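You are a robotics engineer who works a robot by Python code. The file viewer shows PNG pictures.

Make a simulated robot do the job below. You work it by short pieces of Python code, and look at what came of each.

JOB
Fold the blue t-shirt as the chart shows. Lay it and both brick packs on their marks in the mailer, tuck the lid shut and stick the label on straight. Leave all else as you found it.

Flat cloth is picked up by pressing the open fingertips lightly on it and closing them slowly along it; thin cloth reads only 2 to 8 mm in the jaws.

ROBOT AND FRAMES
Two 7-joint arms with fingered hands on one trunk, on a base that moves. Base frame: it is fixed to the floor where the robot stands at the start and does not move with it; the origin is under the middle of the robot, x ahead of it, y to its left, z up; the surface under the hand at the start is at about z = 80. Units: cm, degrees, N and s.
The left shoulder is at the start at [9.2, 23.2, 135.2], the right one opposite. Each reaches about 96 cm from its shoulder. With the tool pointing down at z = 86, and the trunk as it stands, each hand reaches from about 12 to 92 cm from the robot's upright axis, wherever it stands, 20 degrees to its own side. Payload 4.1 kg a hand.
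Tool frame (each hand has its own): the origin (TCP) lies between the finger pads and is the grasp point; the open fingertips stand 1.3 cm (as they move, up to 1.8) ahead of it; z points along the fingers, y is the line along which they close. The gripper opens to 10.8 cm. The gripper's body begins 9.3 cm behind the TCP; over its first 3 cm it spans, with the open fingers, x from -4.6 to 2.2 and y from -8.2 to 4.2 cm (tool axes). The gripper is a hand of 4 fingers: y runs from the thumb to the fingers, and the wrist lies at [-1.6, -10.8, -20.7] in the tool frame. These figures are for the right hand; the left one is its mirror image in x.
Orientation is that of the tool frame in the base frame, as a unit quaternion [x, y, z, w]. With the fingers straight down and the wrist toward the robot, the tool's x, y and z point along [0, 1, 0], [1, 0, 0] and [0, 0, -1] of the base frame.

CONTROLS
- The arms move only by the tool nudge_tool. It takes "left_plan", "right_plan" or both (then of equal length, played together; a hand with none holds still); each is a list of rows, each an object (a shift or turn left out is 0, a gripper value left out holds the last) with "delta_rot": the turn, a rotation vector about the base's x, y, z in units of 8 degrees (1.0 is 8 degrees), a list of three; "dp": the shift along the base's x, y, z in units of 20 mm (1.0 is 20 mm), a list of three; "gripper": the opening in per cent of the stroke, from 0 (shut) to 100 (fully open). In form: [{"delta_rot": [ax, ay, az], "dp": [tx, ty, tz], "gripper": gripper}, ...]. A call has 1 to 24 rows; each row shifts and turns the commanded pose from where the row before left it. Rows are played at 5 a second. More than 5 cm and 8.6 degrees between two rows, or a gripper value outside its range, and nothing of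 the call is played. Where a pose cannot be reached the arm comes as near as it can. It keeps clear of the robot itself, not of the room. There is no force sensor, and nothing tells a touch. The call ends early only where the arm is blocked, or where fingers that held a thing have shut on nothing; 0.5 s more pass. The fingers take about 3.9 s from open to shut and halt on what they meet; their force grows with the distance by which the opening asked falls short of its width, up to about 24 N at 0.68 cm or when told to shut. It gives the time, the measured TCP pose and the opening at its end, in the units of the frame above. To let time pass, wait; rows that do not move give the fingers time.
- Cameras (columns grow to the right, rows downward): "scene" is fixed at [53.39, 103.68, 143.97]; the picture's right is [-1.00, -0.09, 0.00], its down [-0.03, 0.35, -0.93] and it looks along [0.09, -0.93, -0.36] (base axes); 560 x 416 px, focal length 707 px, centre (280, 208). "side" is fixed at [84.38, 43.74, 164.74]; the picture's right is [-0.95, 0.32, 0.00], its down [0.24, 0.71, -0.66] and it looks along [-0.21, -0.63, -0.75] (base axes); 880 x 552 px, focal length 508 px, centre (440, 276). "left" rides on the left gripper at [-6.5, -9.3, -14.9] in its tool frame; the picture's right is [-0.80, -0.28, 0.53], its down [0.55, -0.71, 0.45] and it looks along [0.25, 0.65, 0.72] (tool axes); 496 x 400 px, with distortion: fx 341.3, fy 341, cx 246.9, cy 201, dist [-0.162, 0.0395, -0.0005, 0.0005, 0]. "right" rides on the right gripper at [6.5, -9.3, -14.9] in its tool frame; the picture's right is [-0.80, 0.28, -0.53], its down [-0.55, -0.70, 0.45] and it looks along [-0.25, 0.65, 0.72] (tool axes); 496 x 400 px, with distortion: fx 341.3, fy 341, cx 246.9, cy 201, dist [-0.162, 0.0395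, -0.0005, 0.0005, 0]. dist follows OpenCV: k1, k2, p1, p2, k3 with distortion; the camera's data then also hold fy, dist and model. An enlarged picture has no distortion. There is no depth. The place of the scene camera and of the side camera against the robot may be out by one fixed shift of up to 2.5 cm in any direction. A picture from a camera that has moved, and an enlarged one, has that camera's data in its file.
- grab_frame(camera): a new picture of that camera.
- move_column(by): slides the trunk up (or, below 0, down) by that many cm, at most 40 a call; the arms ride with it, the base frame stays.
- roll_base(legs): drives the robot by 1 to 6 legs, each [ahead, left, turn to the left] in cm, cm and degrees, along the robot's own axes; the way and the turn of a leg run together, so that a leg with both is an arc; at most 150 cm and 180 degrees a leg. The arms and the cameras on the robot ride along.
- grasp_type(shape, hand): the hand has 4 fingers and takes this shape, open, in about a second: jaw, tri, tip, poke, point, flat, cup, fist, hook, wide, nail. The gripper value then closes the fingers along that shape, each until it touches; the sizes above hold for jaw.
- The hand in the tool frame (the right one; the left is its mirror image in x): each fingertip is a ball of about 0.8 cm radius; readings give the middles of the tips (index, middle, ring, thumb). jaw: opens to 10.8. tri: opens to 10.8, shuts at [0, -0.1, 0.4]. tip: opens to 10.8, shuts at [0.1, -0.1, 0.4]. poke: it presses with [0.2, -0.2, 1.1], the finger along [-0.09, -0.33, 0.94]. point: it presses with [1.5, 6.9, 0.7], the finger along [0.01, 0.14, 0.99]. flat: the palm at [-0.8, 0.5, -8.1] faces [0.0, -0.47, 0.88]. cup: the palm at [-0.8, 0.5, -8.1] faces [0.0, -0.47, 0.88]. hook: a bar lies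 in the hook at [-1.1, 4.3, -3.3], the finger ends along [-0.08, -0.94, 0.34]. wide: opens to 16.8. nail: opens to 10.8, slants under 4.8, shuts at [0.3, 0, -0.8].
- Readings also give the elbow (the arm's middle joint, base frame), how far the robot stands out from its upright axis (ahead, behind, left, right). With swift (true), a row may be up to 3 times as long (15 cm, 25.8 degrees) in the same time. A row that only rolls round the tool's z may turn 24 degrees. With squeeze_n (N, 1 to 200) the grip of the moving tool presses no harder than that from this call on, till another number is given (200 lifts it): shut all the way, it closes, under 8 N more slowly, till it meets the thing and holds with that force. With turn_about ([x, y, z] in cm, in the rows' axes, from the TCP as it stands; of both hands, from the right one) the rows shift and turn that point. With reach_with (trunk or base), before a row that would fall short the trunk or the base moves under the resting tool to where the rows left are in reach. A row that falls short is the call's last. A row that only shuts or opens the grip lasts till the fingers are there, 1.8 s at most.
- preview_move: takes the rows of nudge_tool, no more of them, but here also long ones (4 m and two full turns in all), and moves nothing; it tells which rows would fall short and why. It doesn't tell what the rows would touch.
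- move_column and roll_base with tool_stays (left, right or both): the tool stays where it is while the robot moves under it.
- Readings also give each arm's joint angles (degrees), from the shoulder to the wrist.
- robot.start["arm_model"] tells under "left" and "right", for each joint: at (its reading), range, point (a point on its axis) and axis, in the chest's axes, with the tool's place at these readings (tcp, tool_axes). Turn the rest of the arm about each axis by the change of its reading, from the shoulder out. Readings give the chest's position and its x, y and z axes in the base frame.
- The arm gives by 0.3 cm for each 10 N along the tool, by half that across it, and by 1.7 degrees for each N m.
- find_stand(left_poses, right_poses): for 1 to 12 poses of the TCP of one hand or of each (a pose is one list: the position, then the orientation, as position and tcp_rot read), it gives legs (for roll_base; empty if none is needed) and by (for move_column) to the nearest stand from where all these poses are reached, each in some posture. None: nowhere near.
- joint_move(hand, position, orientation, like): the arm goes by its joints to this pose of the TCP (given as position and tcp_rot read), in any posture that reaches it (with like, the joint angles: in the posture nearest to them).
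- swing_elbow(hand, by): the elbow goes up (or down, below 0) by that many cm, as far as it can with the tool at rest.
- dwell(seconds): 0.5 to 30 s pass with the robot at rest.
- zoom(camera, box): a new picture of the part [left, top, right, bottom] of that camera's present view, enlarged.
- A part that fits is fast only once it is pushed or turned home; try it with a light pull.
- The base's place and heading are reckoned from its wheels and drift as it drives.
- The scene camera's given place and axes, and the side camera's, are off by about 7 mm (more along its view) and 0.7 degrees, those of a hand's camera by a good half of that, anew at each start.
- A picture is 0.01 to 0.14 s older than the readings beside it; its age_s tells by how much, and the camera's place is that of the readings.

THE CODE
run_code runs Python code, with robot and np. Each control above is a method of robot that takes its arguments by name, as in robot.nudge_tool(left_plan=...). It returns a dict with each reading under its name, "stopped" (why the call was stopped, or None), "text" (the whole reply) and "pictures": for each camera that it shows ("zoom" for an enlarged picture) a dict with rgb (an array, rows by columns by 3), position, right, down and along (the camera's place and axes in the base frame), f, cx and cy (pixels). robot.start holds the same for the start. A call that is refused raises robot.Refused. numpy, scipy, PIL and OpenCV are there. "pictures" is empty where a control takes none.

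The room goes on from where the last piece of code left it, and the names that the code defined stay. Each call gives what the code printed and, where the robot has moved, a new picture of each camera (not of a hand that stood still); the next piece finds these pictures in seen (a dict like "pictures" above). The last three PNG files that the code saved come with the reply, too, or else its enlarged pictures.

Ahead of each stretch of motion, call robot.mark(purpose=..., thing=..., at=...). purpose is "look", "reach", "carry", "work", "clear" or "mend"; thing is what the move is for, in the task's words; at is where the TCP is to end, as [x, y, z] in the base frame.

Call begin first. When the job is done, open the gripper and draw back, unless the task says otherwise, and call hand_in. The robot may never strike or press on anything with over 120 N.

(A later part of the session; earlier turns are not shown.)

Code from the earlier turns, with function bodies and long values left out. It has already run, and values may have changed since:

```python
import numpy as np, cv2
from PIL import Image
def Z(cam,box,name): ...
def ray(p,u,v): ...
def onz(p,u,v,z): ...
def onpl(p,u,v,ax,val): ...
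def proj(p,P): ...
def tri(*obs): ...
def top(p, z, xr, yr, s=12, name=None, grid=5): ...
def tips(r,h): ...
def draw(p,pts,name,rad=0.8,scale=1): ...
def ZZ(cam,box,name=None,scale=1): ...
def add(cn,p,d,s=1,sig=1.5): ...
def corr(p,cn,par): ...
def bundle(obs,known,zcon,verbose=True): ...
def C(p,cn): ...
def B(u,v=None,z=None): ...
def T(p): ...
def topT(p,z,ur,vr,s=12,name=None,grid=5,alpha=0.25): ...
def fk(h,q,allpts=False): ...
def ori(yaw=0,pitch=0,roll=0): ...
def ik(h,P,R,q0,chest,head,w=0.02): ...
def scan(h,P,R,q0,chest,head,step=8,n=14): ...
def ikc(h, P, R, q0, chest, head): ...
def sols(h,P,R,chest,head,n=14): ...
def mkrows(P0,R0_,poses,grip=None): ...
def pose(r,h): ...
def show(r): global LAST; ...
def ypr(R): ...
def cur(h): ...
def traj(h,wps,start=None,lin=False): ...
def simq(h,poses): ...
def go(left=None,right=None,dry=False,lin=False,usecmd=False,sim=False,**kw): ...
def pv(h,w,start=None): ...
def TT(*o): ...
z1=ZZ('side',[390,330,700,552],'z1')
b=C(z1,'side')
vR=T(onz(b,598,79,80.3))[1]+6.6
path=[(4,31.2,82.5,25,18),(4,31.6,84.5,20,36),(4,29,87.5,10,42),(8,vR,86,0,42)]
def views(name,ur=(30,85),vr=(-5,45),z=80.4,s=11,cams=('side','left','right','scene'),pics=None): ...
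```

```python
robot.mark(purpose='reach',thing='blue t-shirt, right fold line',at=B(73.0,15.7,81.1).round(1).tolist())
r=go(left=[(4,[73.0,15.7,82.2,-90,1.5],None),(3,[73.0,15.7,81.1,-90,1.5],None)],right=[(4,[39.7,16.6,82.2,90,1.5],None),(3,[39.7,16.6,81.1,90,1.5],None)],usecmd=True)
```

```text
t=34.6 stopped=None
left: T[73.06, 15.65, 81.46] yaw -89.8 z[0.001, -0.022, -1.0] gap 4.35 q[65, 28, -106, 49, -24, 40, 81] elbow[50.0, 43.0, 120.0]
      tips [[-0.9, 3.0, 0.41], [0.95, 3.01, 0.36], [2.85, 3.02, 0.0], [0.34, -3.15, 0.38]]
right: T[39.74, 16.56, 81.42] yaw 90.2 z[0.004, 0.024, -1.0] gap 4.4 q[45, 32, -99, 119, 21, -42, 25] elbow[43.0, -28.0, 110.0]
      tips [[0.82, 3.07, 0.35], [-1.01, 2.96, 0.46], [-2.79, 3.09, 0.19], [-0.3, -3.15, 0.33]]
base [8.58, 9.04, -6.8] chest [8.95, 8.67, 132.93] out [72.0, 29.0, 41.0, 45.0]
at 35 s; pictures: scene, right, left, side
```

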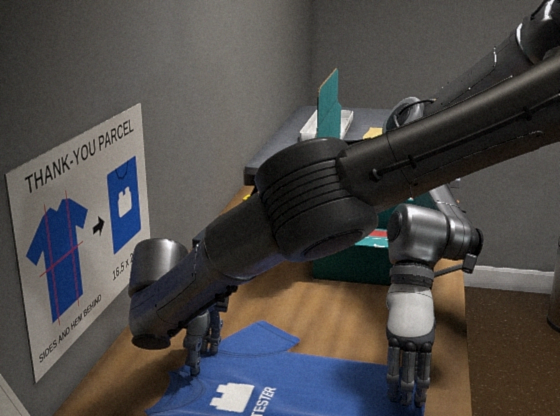

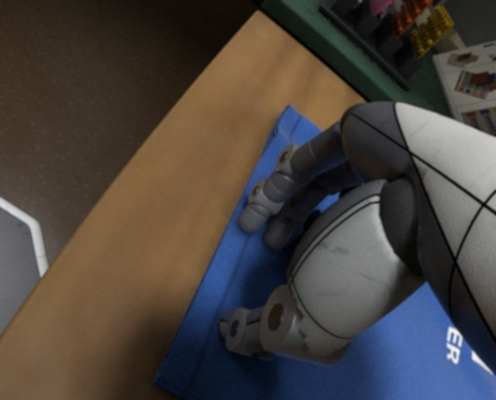

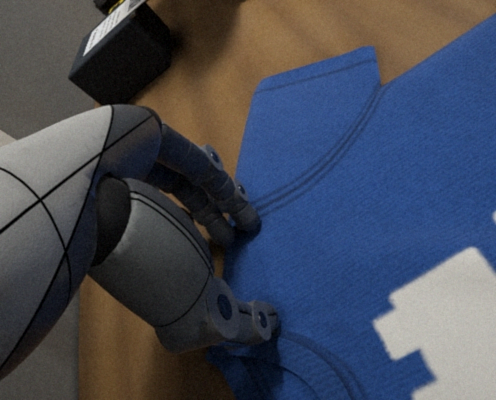

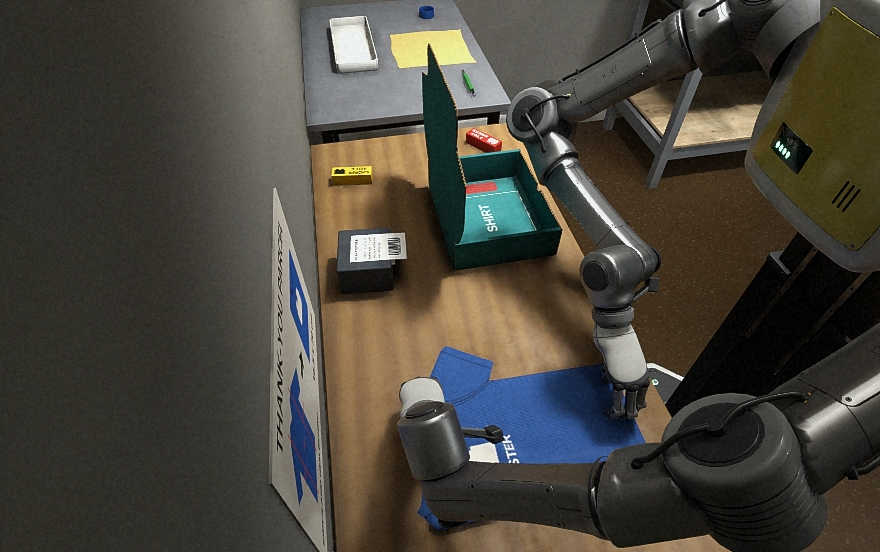

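```python
robot.mark(purpose='work',thing='blue t-shirt, right side fold',at=B(73.0,17.9,81.3).round(1).tolist())
r=go(left=[(1,[73.0,15.7,81.05,-90,0.5],42),(11,[73.0,17.9,81.05,-90,0.5],0),(2,[73.0,17.9,81.05,-90,0.5],0)],
     right=[(1,[39.7,16.6,81.05,90,0.5],42),(11,[39.7,18.8,81.05,90,0.5],0),(2,[39.7,18.8,81.05,90,0.5],0)],usecmd=True,lin=True)
```

```text
t=37.8 stopped=None
left: T[73.09, 17.8, 81.35] yaw -89.8 z[-0.003, -0.01, -1.0] gap 1.0 q[65, 30, -106, 49, -25, 41, 80] elbow[50.0, 44.0, 120.0]
      tips [[-0.7, 1.33, 0.33], [1.05, 1.01, 0.27], [2.88, 0.75, 0.02], [-0.24, -0.17, -0.13]]
right: T[39.79, 18.76, 81.3] yaw 90.2 z[0.007, 0.012, -1.0] gap 0.46 q[46, 28, -99, 117, 22, -44, 26] elbow[43.0, -26.0, 109.0]
      tips [[1.01, 0.83, 0.3], [-1.02, 0.93, 0.37], [-2.7, 0.55, -0.06], [0.28, 0.12, -0.13]]
base [8.58, 9.04, -6.8] chest [8.96, 8.64, 132.91] out [72.0, 29.0, 42.0, 43.0]
at 38 s; pictures: scene, right, left, side
```

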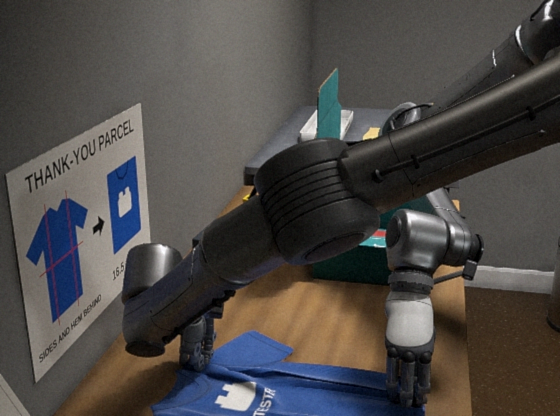

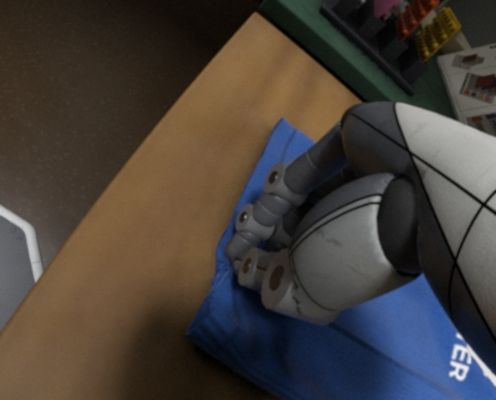

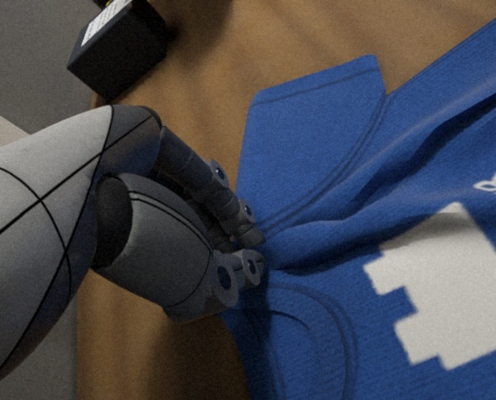

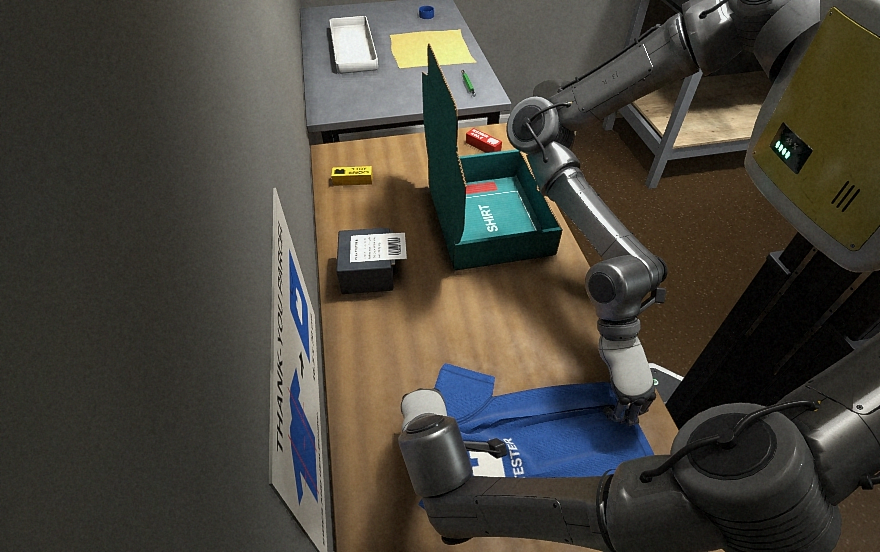

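```python
z1=ZZ('right',[160,190,330,350],'z1',2)
z2=ZZ('left',[190,130,420,340],'z2',2)
z3=ZZ('side',[420,340,680,500],'z3')
```

```text
at 38 s; pictures: z1.png, z2.png, z3.png
```

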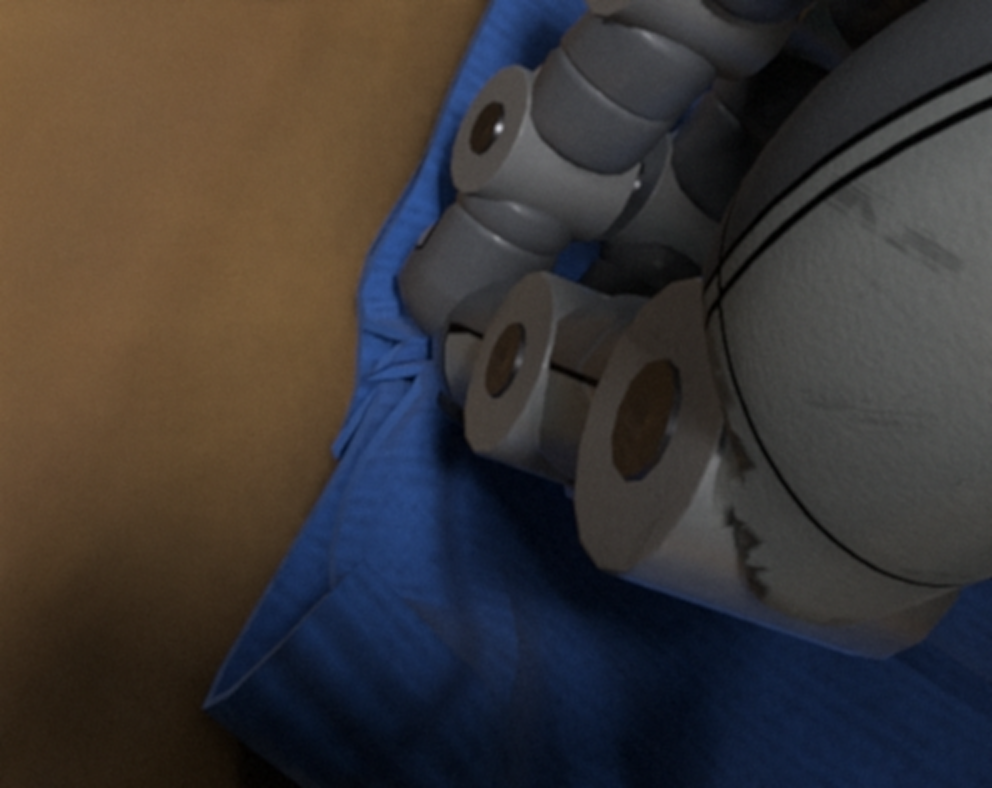

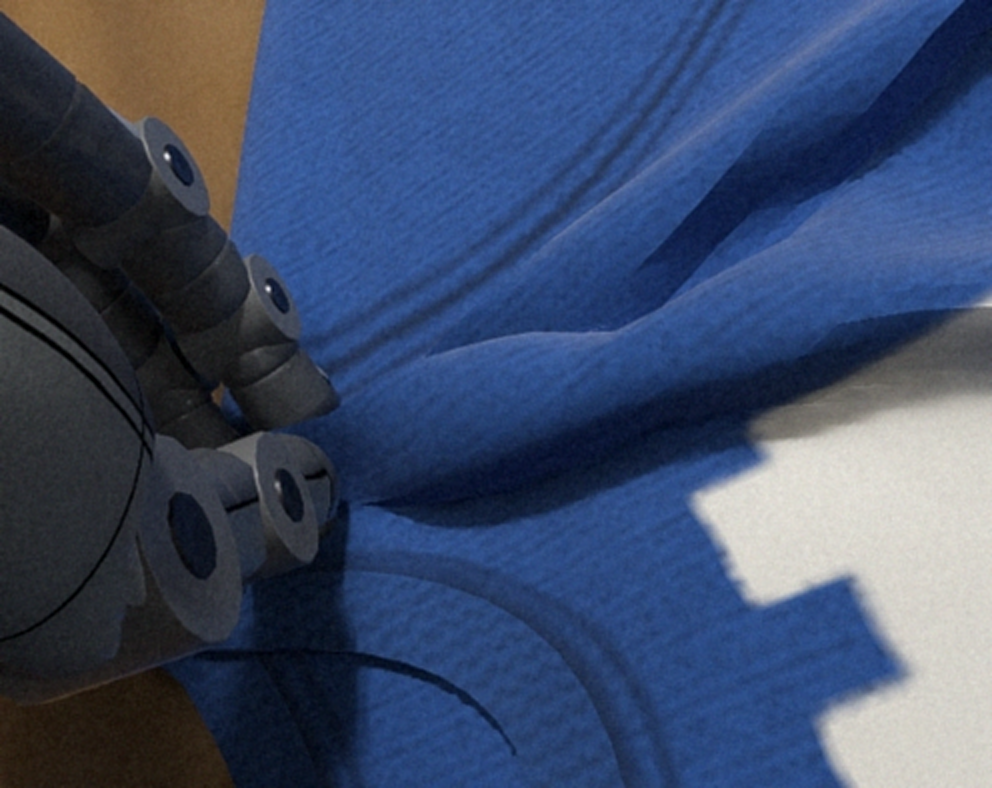

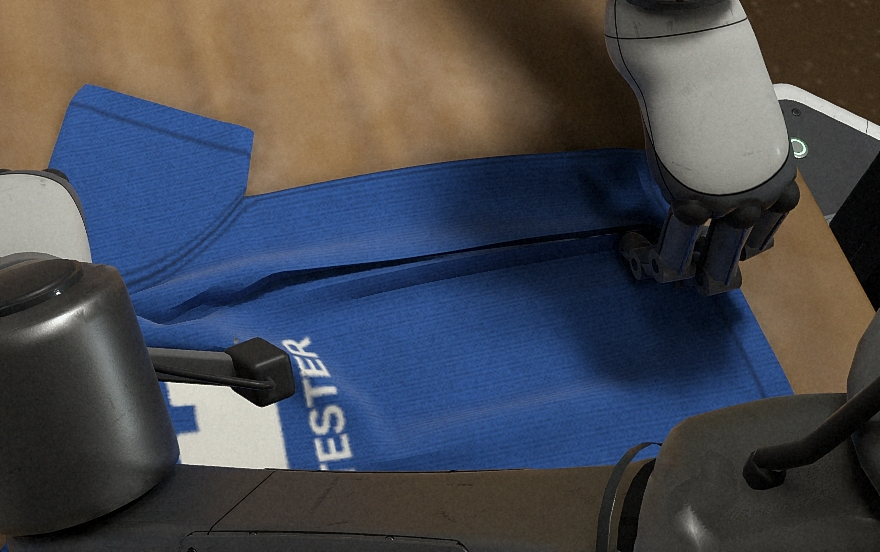

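```python
b=C(z3,'side'); a=C(z1,'right')
print('hem corner',T(onz(a,102,354,80.3)).round(2),'side edge',[T(onz(b,u,v,80.3)).round(1) for u,v in((640,150),(500,155),(245,195))])
r=go(left=[(6,[73.1,19.2,85,-90,0],None)],right=[(6,[39.6,20.1,85,90,0],None)],usecmd=True)
z1=ZZ('right',[130,190,330,380],'z1',2)
z2=ZZ('left',[190,130,420,340],'z2',2)
```

```text
hem corner [38.26 14.46 80.3 ] side edge [array([39.4, 13.9, 80.3]), array([47. , 12.7, 80.3]), array([61.1, 12.2, 80.3])]
t=39.6 stopped=None
left: T[73.2, 19.24, 85.06] yaw -89.8 z[-0.004, 0.002, -1.0] gap 0.3 q[69, 35, -107, 56, -27, 40, 84] elbow[51.0, 46.0, 123.0]
      tips [[-0.94, 1.18, 0.52], [1.1, 0.84, 0.3], [2.84, 0.49, -0.05], [-0.17, -0.02, 0.03]]
right: T[39.71, 20.14, 85.03] yaw 90.2 z[0.008, 0.003, -1.0] gap 0.11 q[50, 27, -98, 121, 24, -49, 29] elbow[45.0, -24.0, 111.0]
      tips [[0.94, 0.99, 0.45], [-1.09, 0.02, -0.02], [-2.6, 0.34, 0.01], [0.3, 0.4, -0.08]]
base [8.58, 9.04, -6.8] chest [9.12, 8.72, 132.83] out [72.0, 29.0, 45.0, 41.0]
at 40 s; pictures: scene, right, left, side, z1.png, z2.png
```

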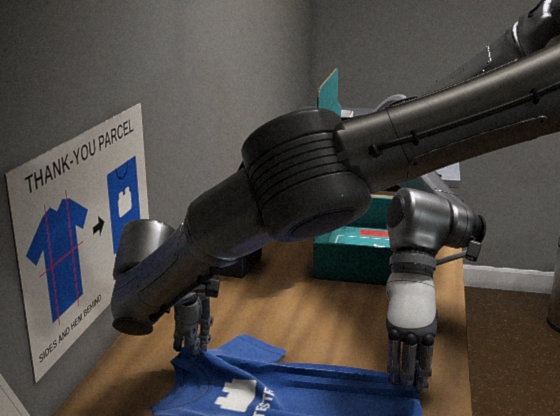

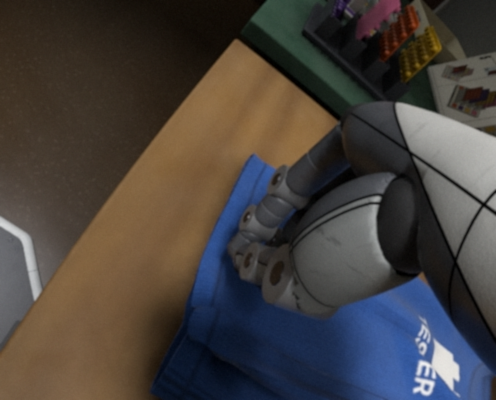

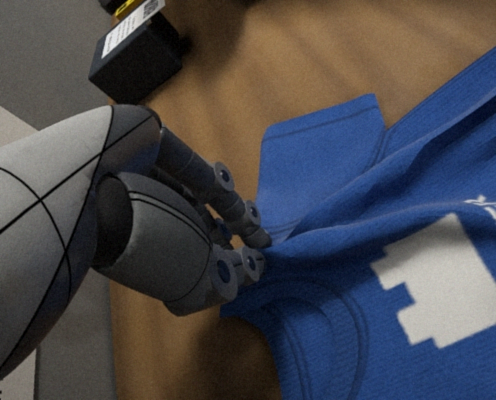

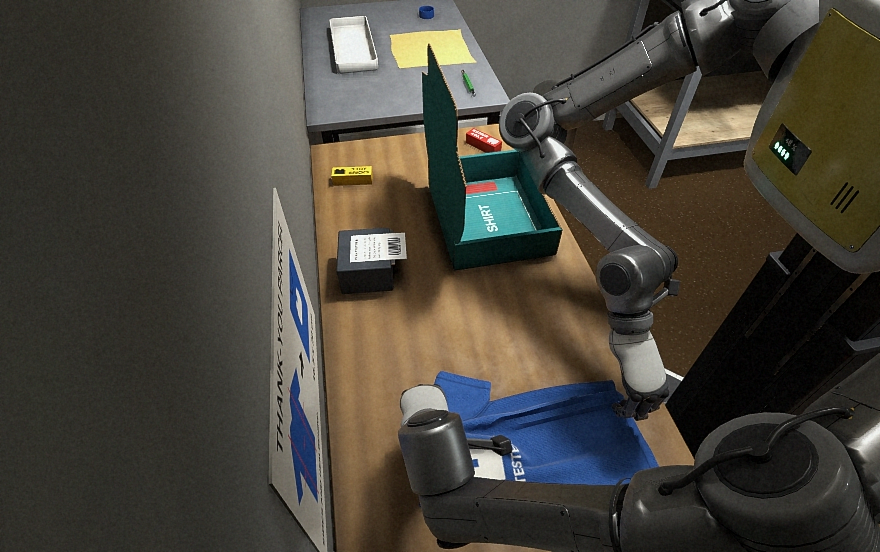

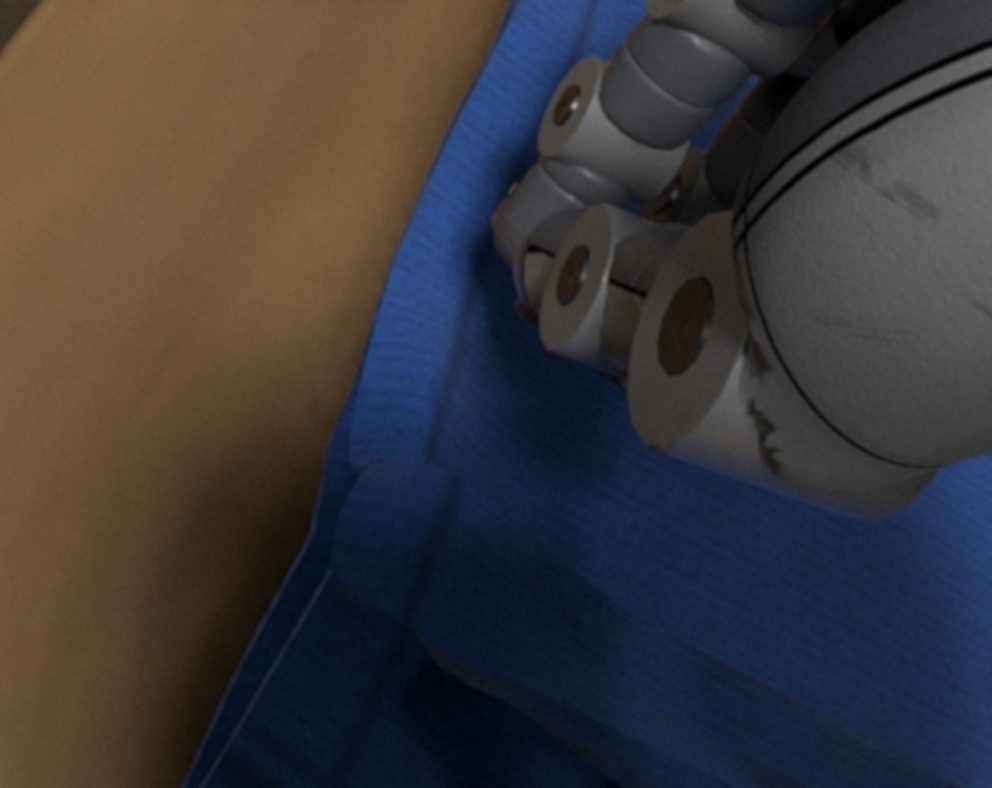

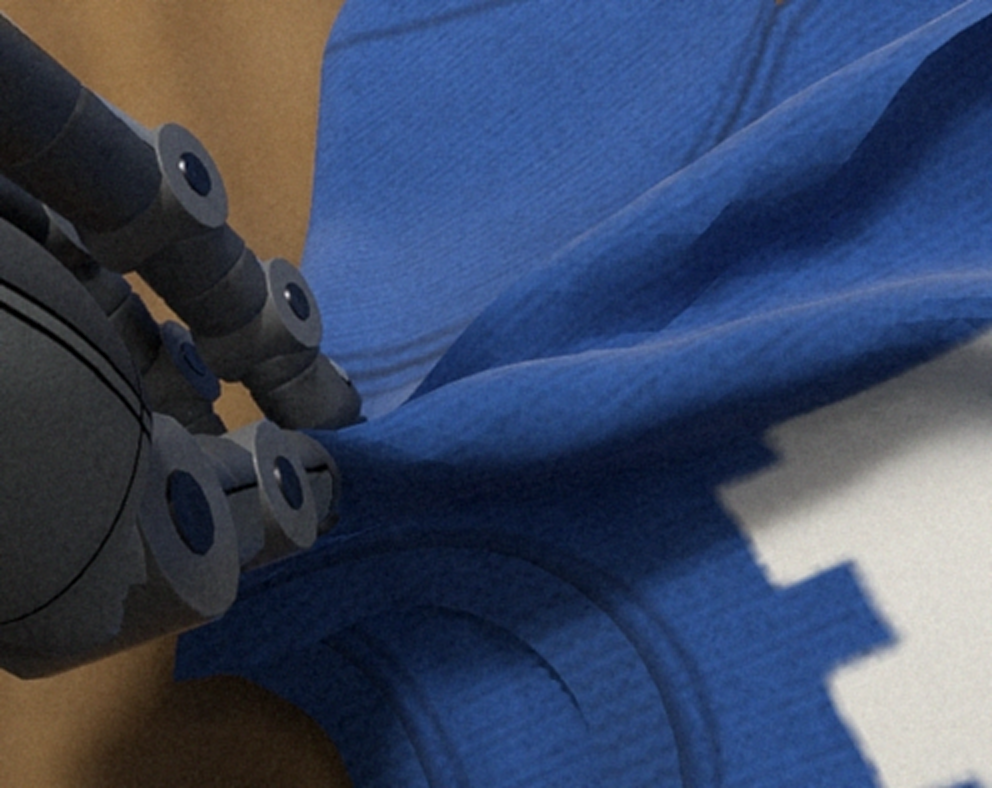

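```python
robot.mark(purpose='mend',thing='blue t-shirt, pleat on the right fold line',at=B(71.5,18,84).round(1).tolist())
r=go(left=[(4,[73.1,17.5,82.8,-90,0],15),(4,[73.0,17.5,83.0,-90,0],35),(5,[71.5,18,84.2,-90,0],62)],right=[(4,[39.8,19.6,85,90,0],20),(4,[40.2,19,84.6,90,0],40),(5,[40.5,18.5,84.2,90,0],62)],usecmd=True)
views('z1',ur=(33,83),vr=(0,40),s=12)
z2=ZZ('side',[420,340,680,500],'z2')
z3=ZZ('scene',[160,300,440,416],'z3',2)
```

```text
t=42.9 stopped=None
left: T[71.55, 18.03, 84.26] yaw -89.7 z[0.004, 0.002, -1.0] gap 6.1 q[69, 35, -109, 61, -26, 35, 85] elbow[51.0, 46.0, 123.0]
      tips [[-0.9, 3.92, 0.46], [0.92, 3.98, 0.42], [2.83, 4.01, -0.06], [0.42, -3.98, 0.29]]
right: T[40.62, 18.48, 84.25] yaw 90.2 z[0.008, 0.003, -1.0] gap 6.16 q[50, 29, -99, 121, 24, -46, 28] elbow[45.0, -26.0, 111.0]
      tips [[0.83, 4.0, 0.39], [-1.04, 4.02, 0.43], [-2.82, 4.04, 0.0], [-0.3, -4.03, 0.32]]
base [8.58, 9.04, -6.8] chest [9.1, 8.7, 132.89] out [70.0, 29.0, 45.0, 43.0]
at 43 s; pictures: scene, right, left, side, z1.png, z2.png, z3.png
```

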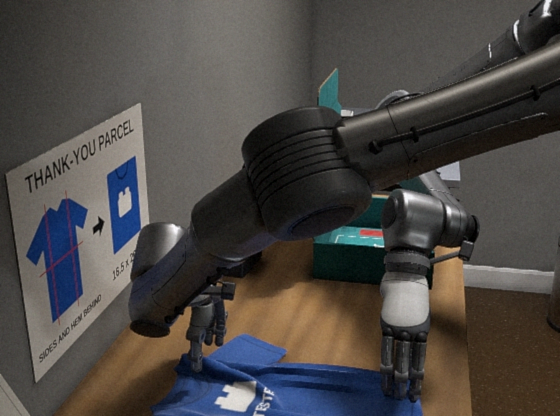

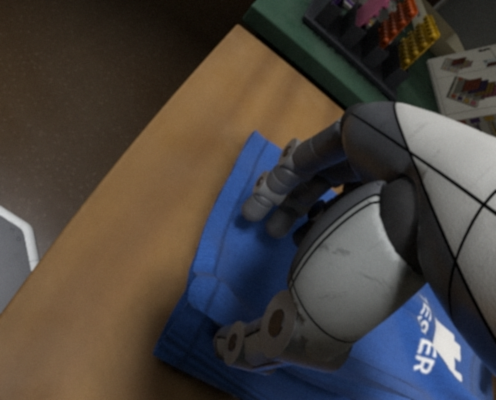

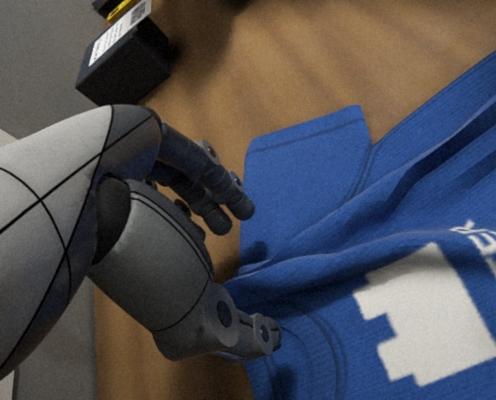

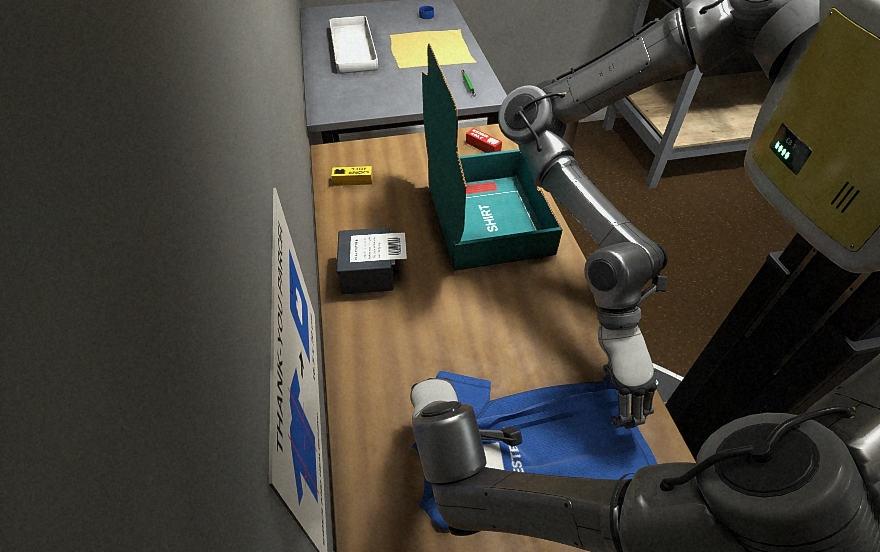

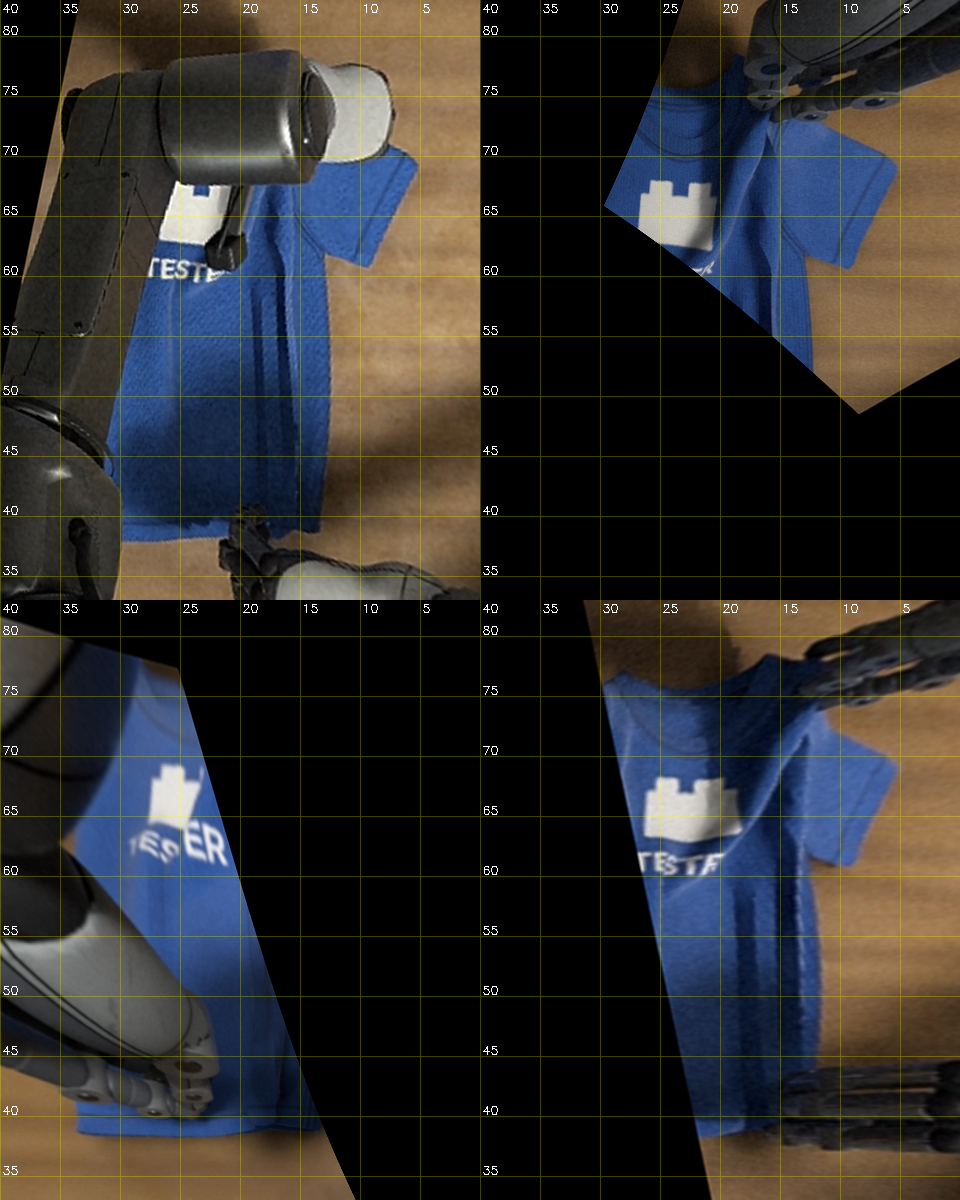

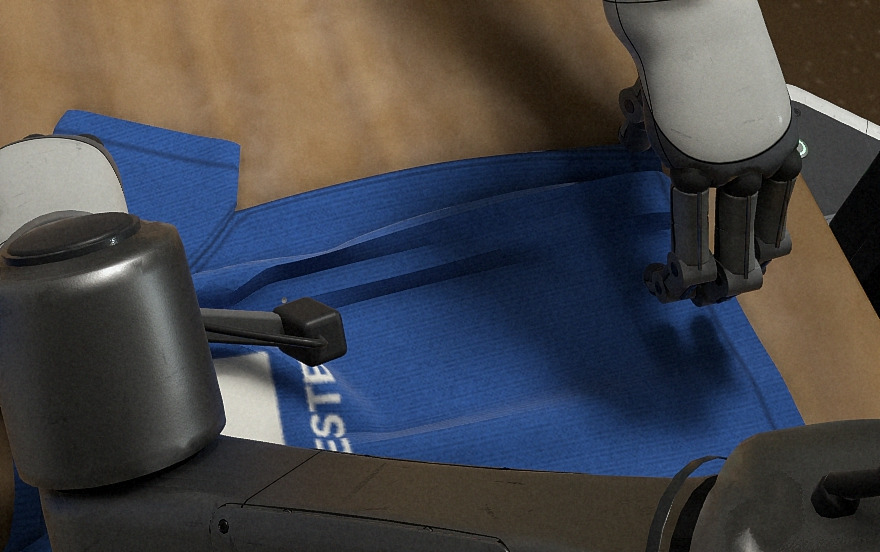

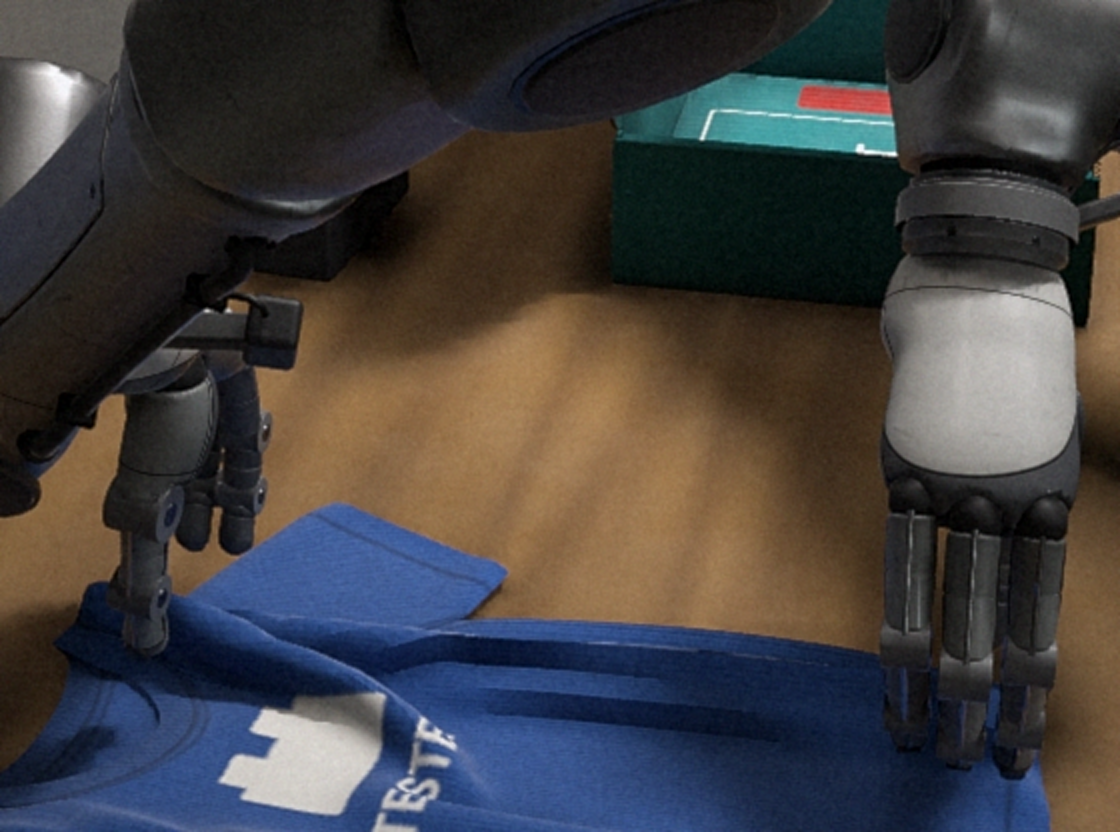

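```python
robot.mark(purpose='mend',thing='blue t-shirt, pleat on the right fold line',at=B(71.0,15.6,81.2).round(1).tolist())
r=go(left=[(3,[71.2,18.0,82.2,-90,-1],62),(3,[71.2,18.0,81.15,-90,-1],62),(1,[71.2,18.0,81.15,-90,-1],62),(11,[71.0,15.8,81.15,-90,-1],100),(2,[71.0,15.8,81.15,-90,-1],100)],
     right=[(3,[40.3,18.6,82.2,90,1],62),(3,[40.3,18.6,81.15,90,1],62),(1,[40.3,18.6,81.15,90,1],62),(11,[40.2,16.7,81.15,90,1],96),(2,[40.2,16.7,81.15,90,1],96)],usecmd=True,lin=True)
views('z1',ur=(33,83),vr=(-3,37),s=12)
z2=ZZ('side',[420,340,680,500],'z2')
```

```text
t=47.4 stopped=None
left: T[71.21, 15.71, 81.42] yaw -89.7 z[0.007, 0.011, -1.0] gap 10.45 q[67, 31, -109, 56, -26, 34, 84] elbow[51.0, 44.0, 121.0]
      tips [[-0.9, 6.25, 0.41], [0.88, 6.36, 0.37], [2.71, 6.21, 0.1], [0.66, -6.12, 0.21]]
right: T[40.32, 16.66, 81.39] yaw 90.1 z[0.005, 0.012, -1.0] gap 10.23 q[46, 31, -100, 118, 22, -42, 25] elbow[43.0, -28.0, 110.0]
      tips [[0.77, 5.38, 0.6], [-1.03, 5.74, 0.53], [-2.81, 5.35, -0.05], [-0.6, -5.04, 0.56]]
base [8.58, 9.04, -6.8] chest [8.99, 8.67, 132.91] out [70.0, 29.0, 42.0, 45.0]
at 48 s; pictures: scene, right, left, side, z1.png, z2.png
```

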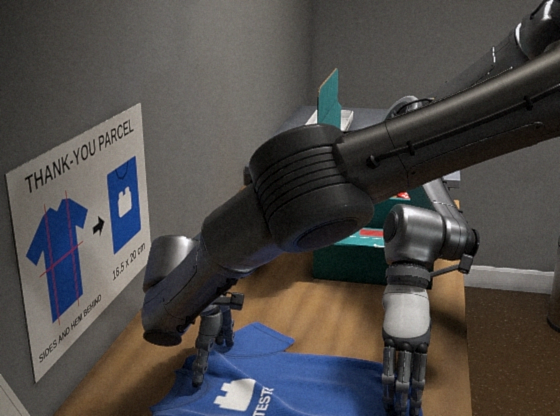

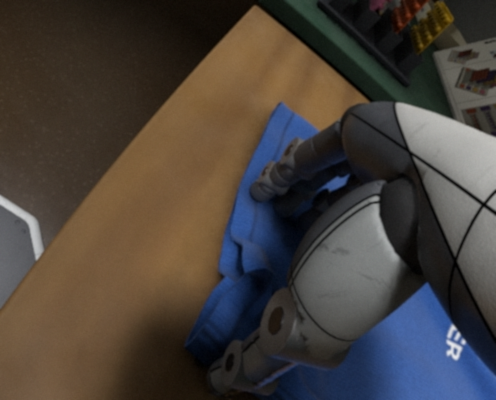

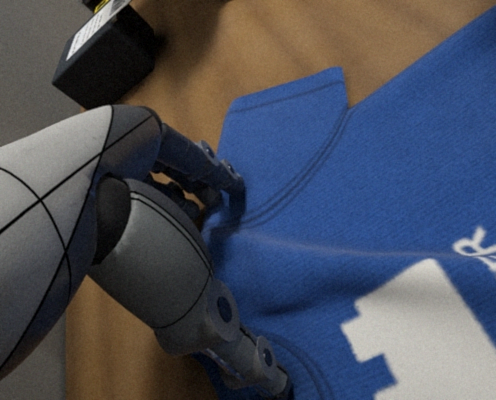

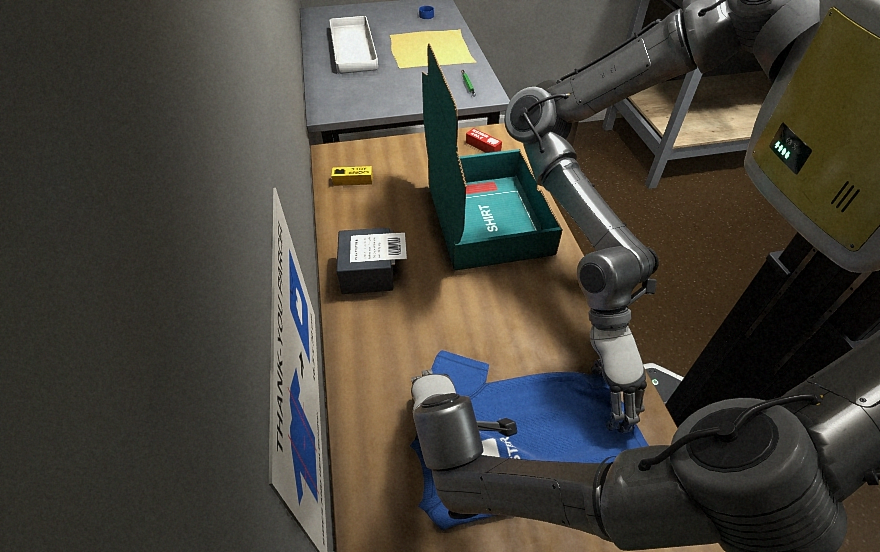

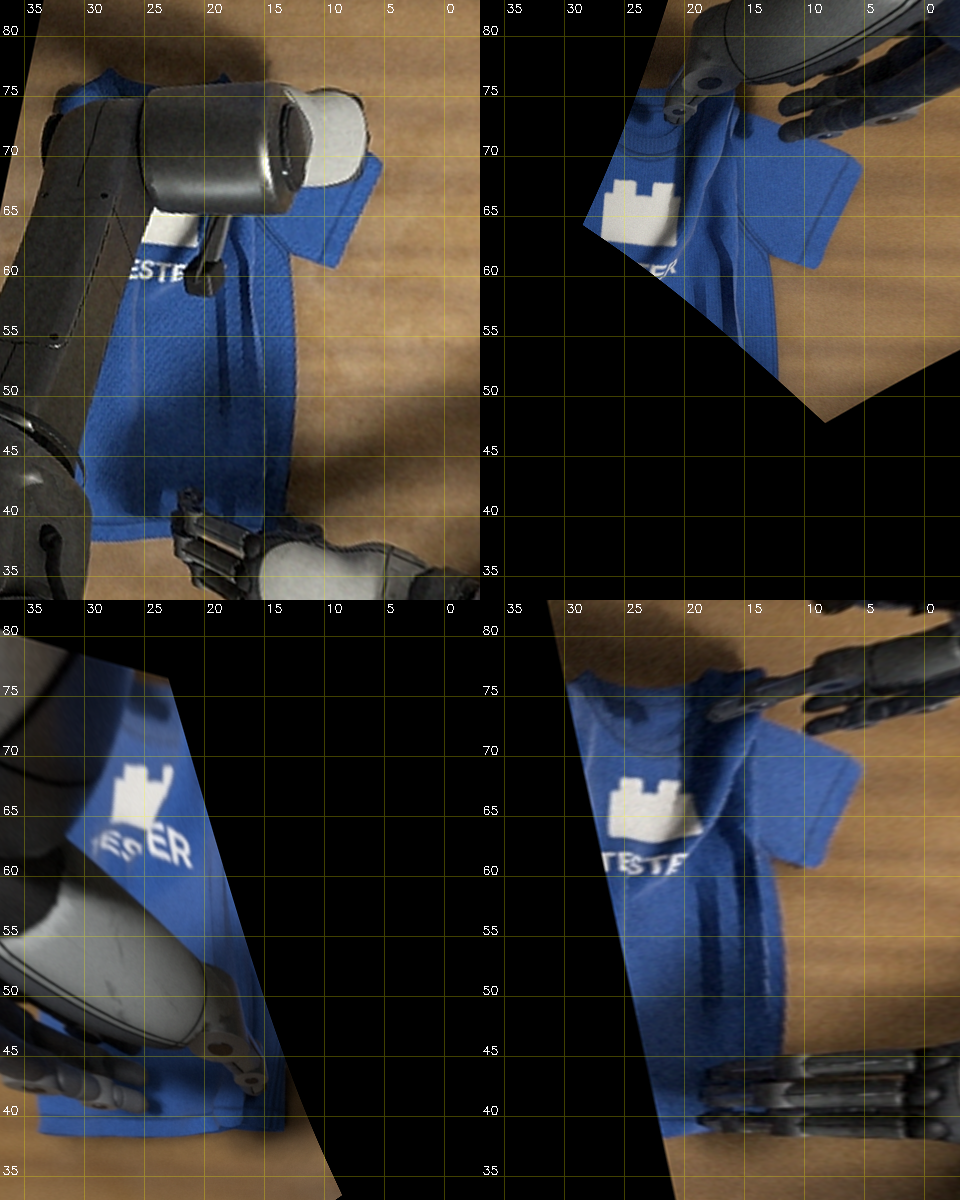

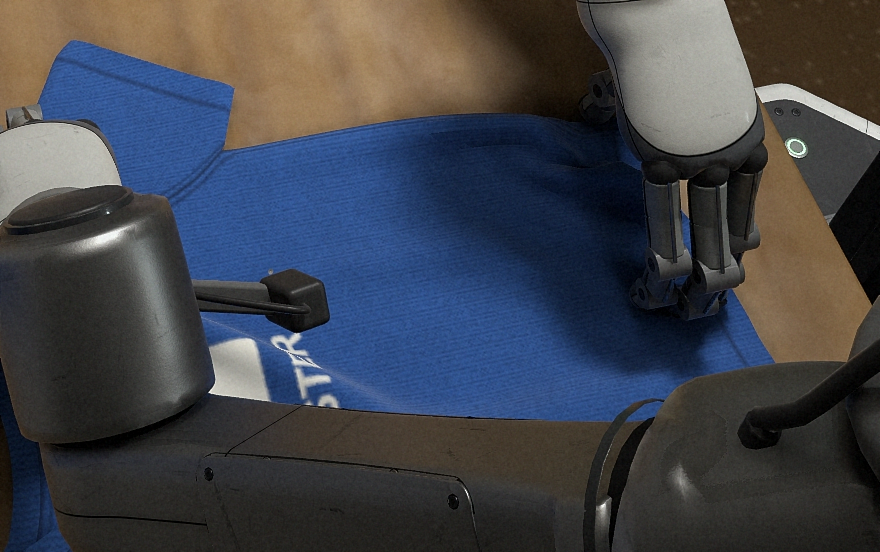

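```python
def views(name,ur=(30,85),vr=(-5,45),z=80.4,s=11,cams=('side','left','right','scene')):
    ims=[]
    for c in cams:
        p=robot.grab_frame(camera=c)['pictures'][c]
        ims.append(topT(C(p,c),z,ur,vr,s=s))
    im=np.hstack(ims) if len(ims)<4 else np.vstack([np.hstack(ims[:2]),np.hstack(ims[2:])])
    Image.fromarray(im).save(name+'.png')
views('z1',ur=(33,83),vr=(-3,37),s=12)
z2=ZZ('right',[140,170,340,400],'z2',2)
z3=ZZ('scene',[160,300,440,416],'z3',2)
```

```text
at 48 s; pictures: z1.png, z2.png, z3.png
```

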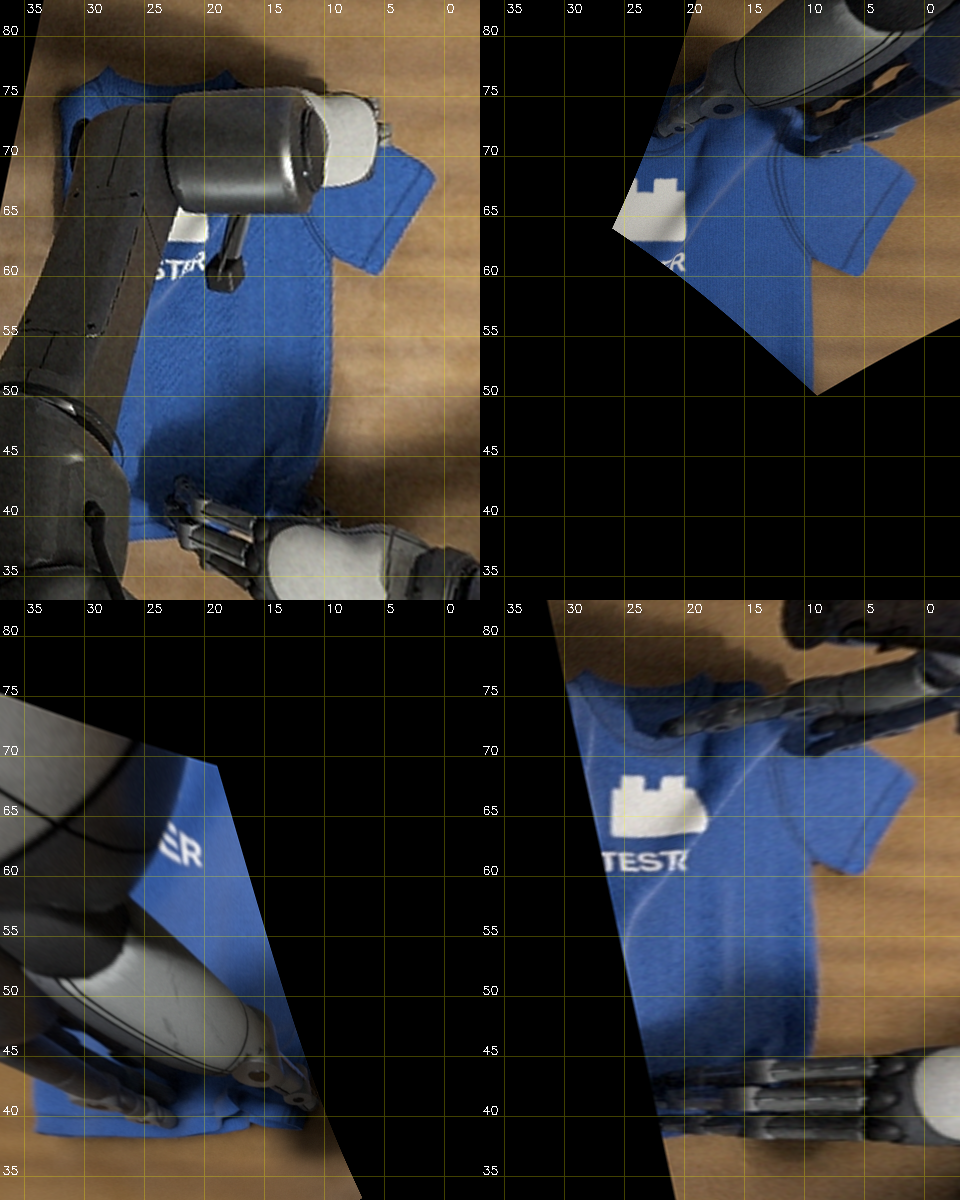

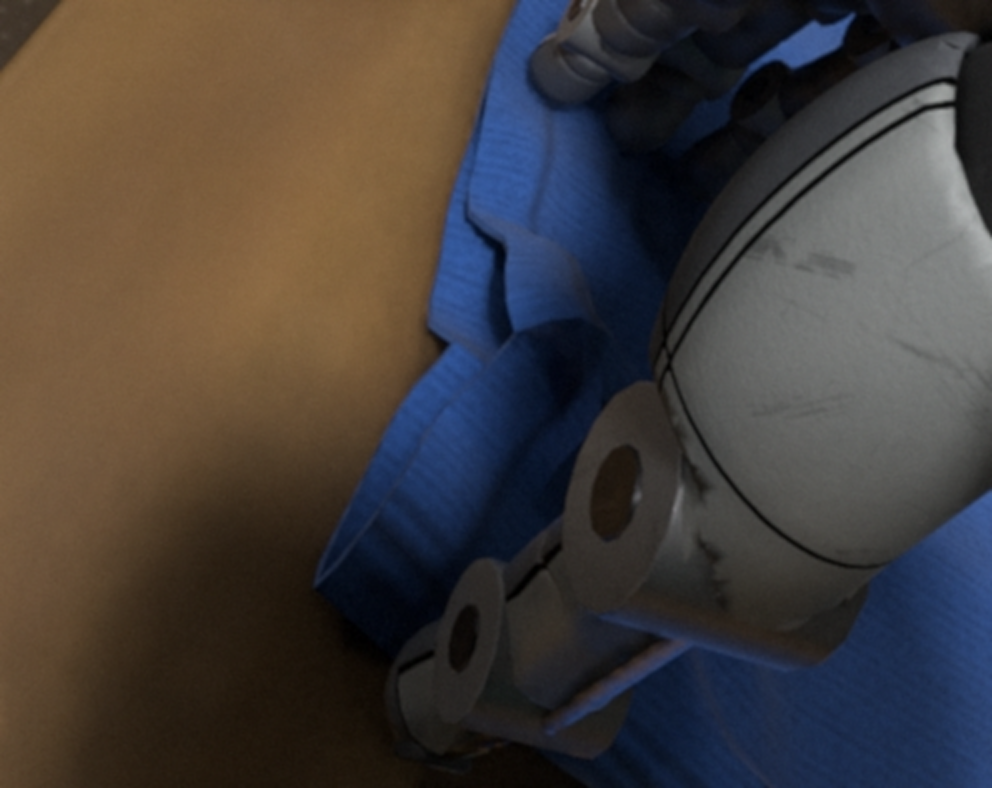

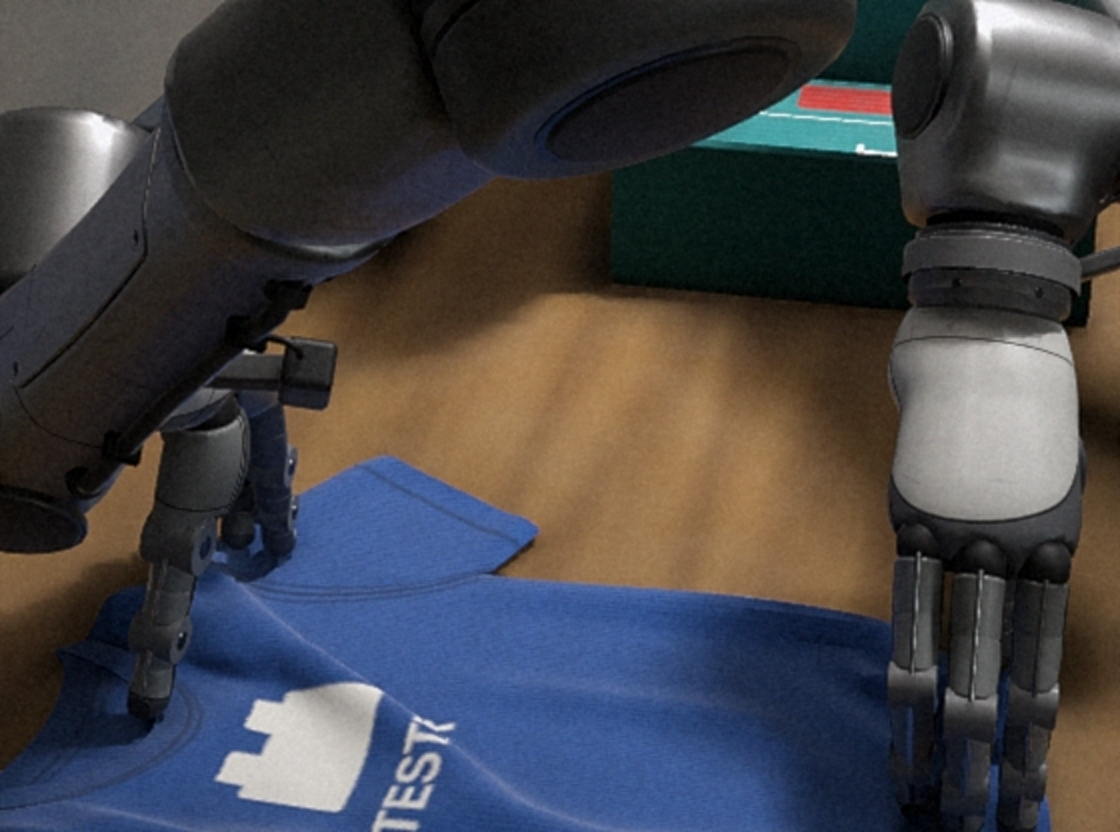

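```python
robot.mark(purpose='mend',thing='blue t-shirt, right fold line',at=B(72.7,15.6,81.1).round(1).tolist())
r=go(left=[(3,[71.0,15.8,83.6,-90,0],100),(10,[72.7,15.6,83.8,-90,1],50),(2,[72.7,15.6,83.0,-90,1],50),(4,[72.7,15.6,81.1,-90,1],50)],
     right=[(3,[40.2,16.7,83.6,90,1],96),(10,[40.2,17.5,83.8,90,1],48),(2,[40.2,17.5,83.0,90,1],48),(4,[40.2,17.5,81.1,90,1],48)],usecmd=True)
```

```text
t=53.9 stopped=None
left: T[72.81, 15.52, 81.37] yaw -89.7 z[0.001, -0.012, -1.0] gap 5.37 q[66, 28, -107, 50, -24, 38, 82] elbow[51.0, 43.0, 120.0]
      tips [[-0.82, 3.4, 0.36], [0.94, 3.45, 0.36], [2.7, 3.53, 0.11], [0.35, -3.43, 0.18]]
right: T[40.33, 17.55, 81.38] yaw 90.2 z[0.005, 0.016, -1.0] gap 5.18 q[46, 30, -99, 118, 23, -43, 25] elbow[43.0, -27.0, 110.0]
      tips [[0.88, 3.39, 0.4], [-1.03, 3.39, 0.36], [-2.87, 3.39, -0.01], [-0.25, -3.4, 0.38]]
base [8.58, 9.04, -6.8] chest [8.99, 8.68, 132.92] out [71.0, 29.0, 41.0, 44.0]
at 54 s; pictures: scene, right, left, side
```

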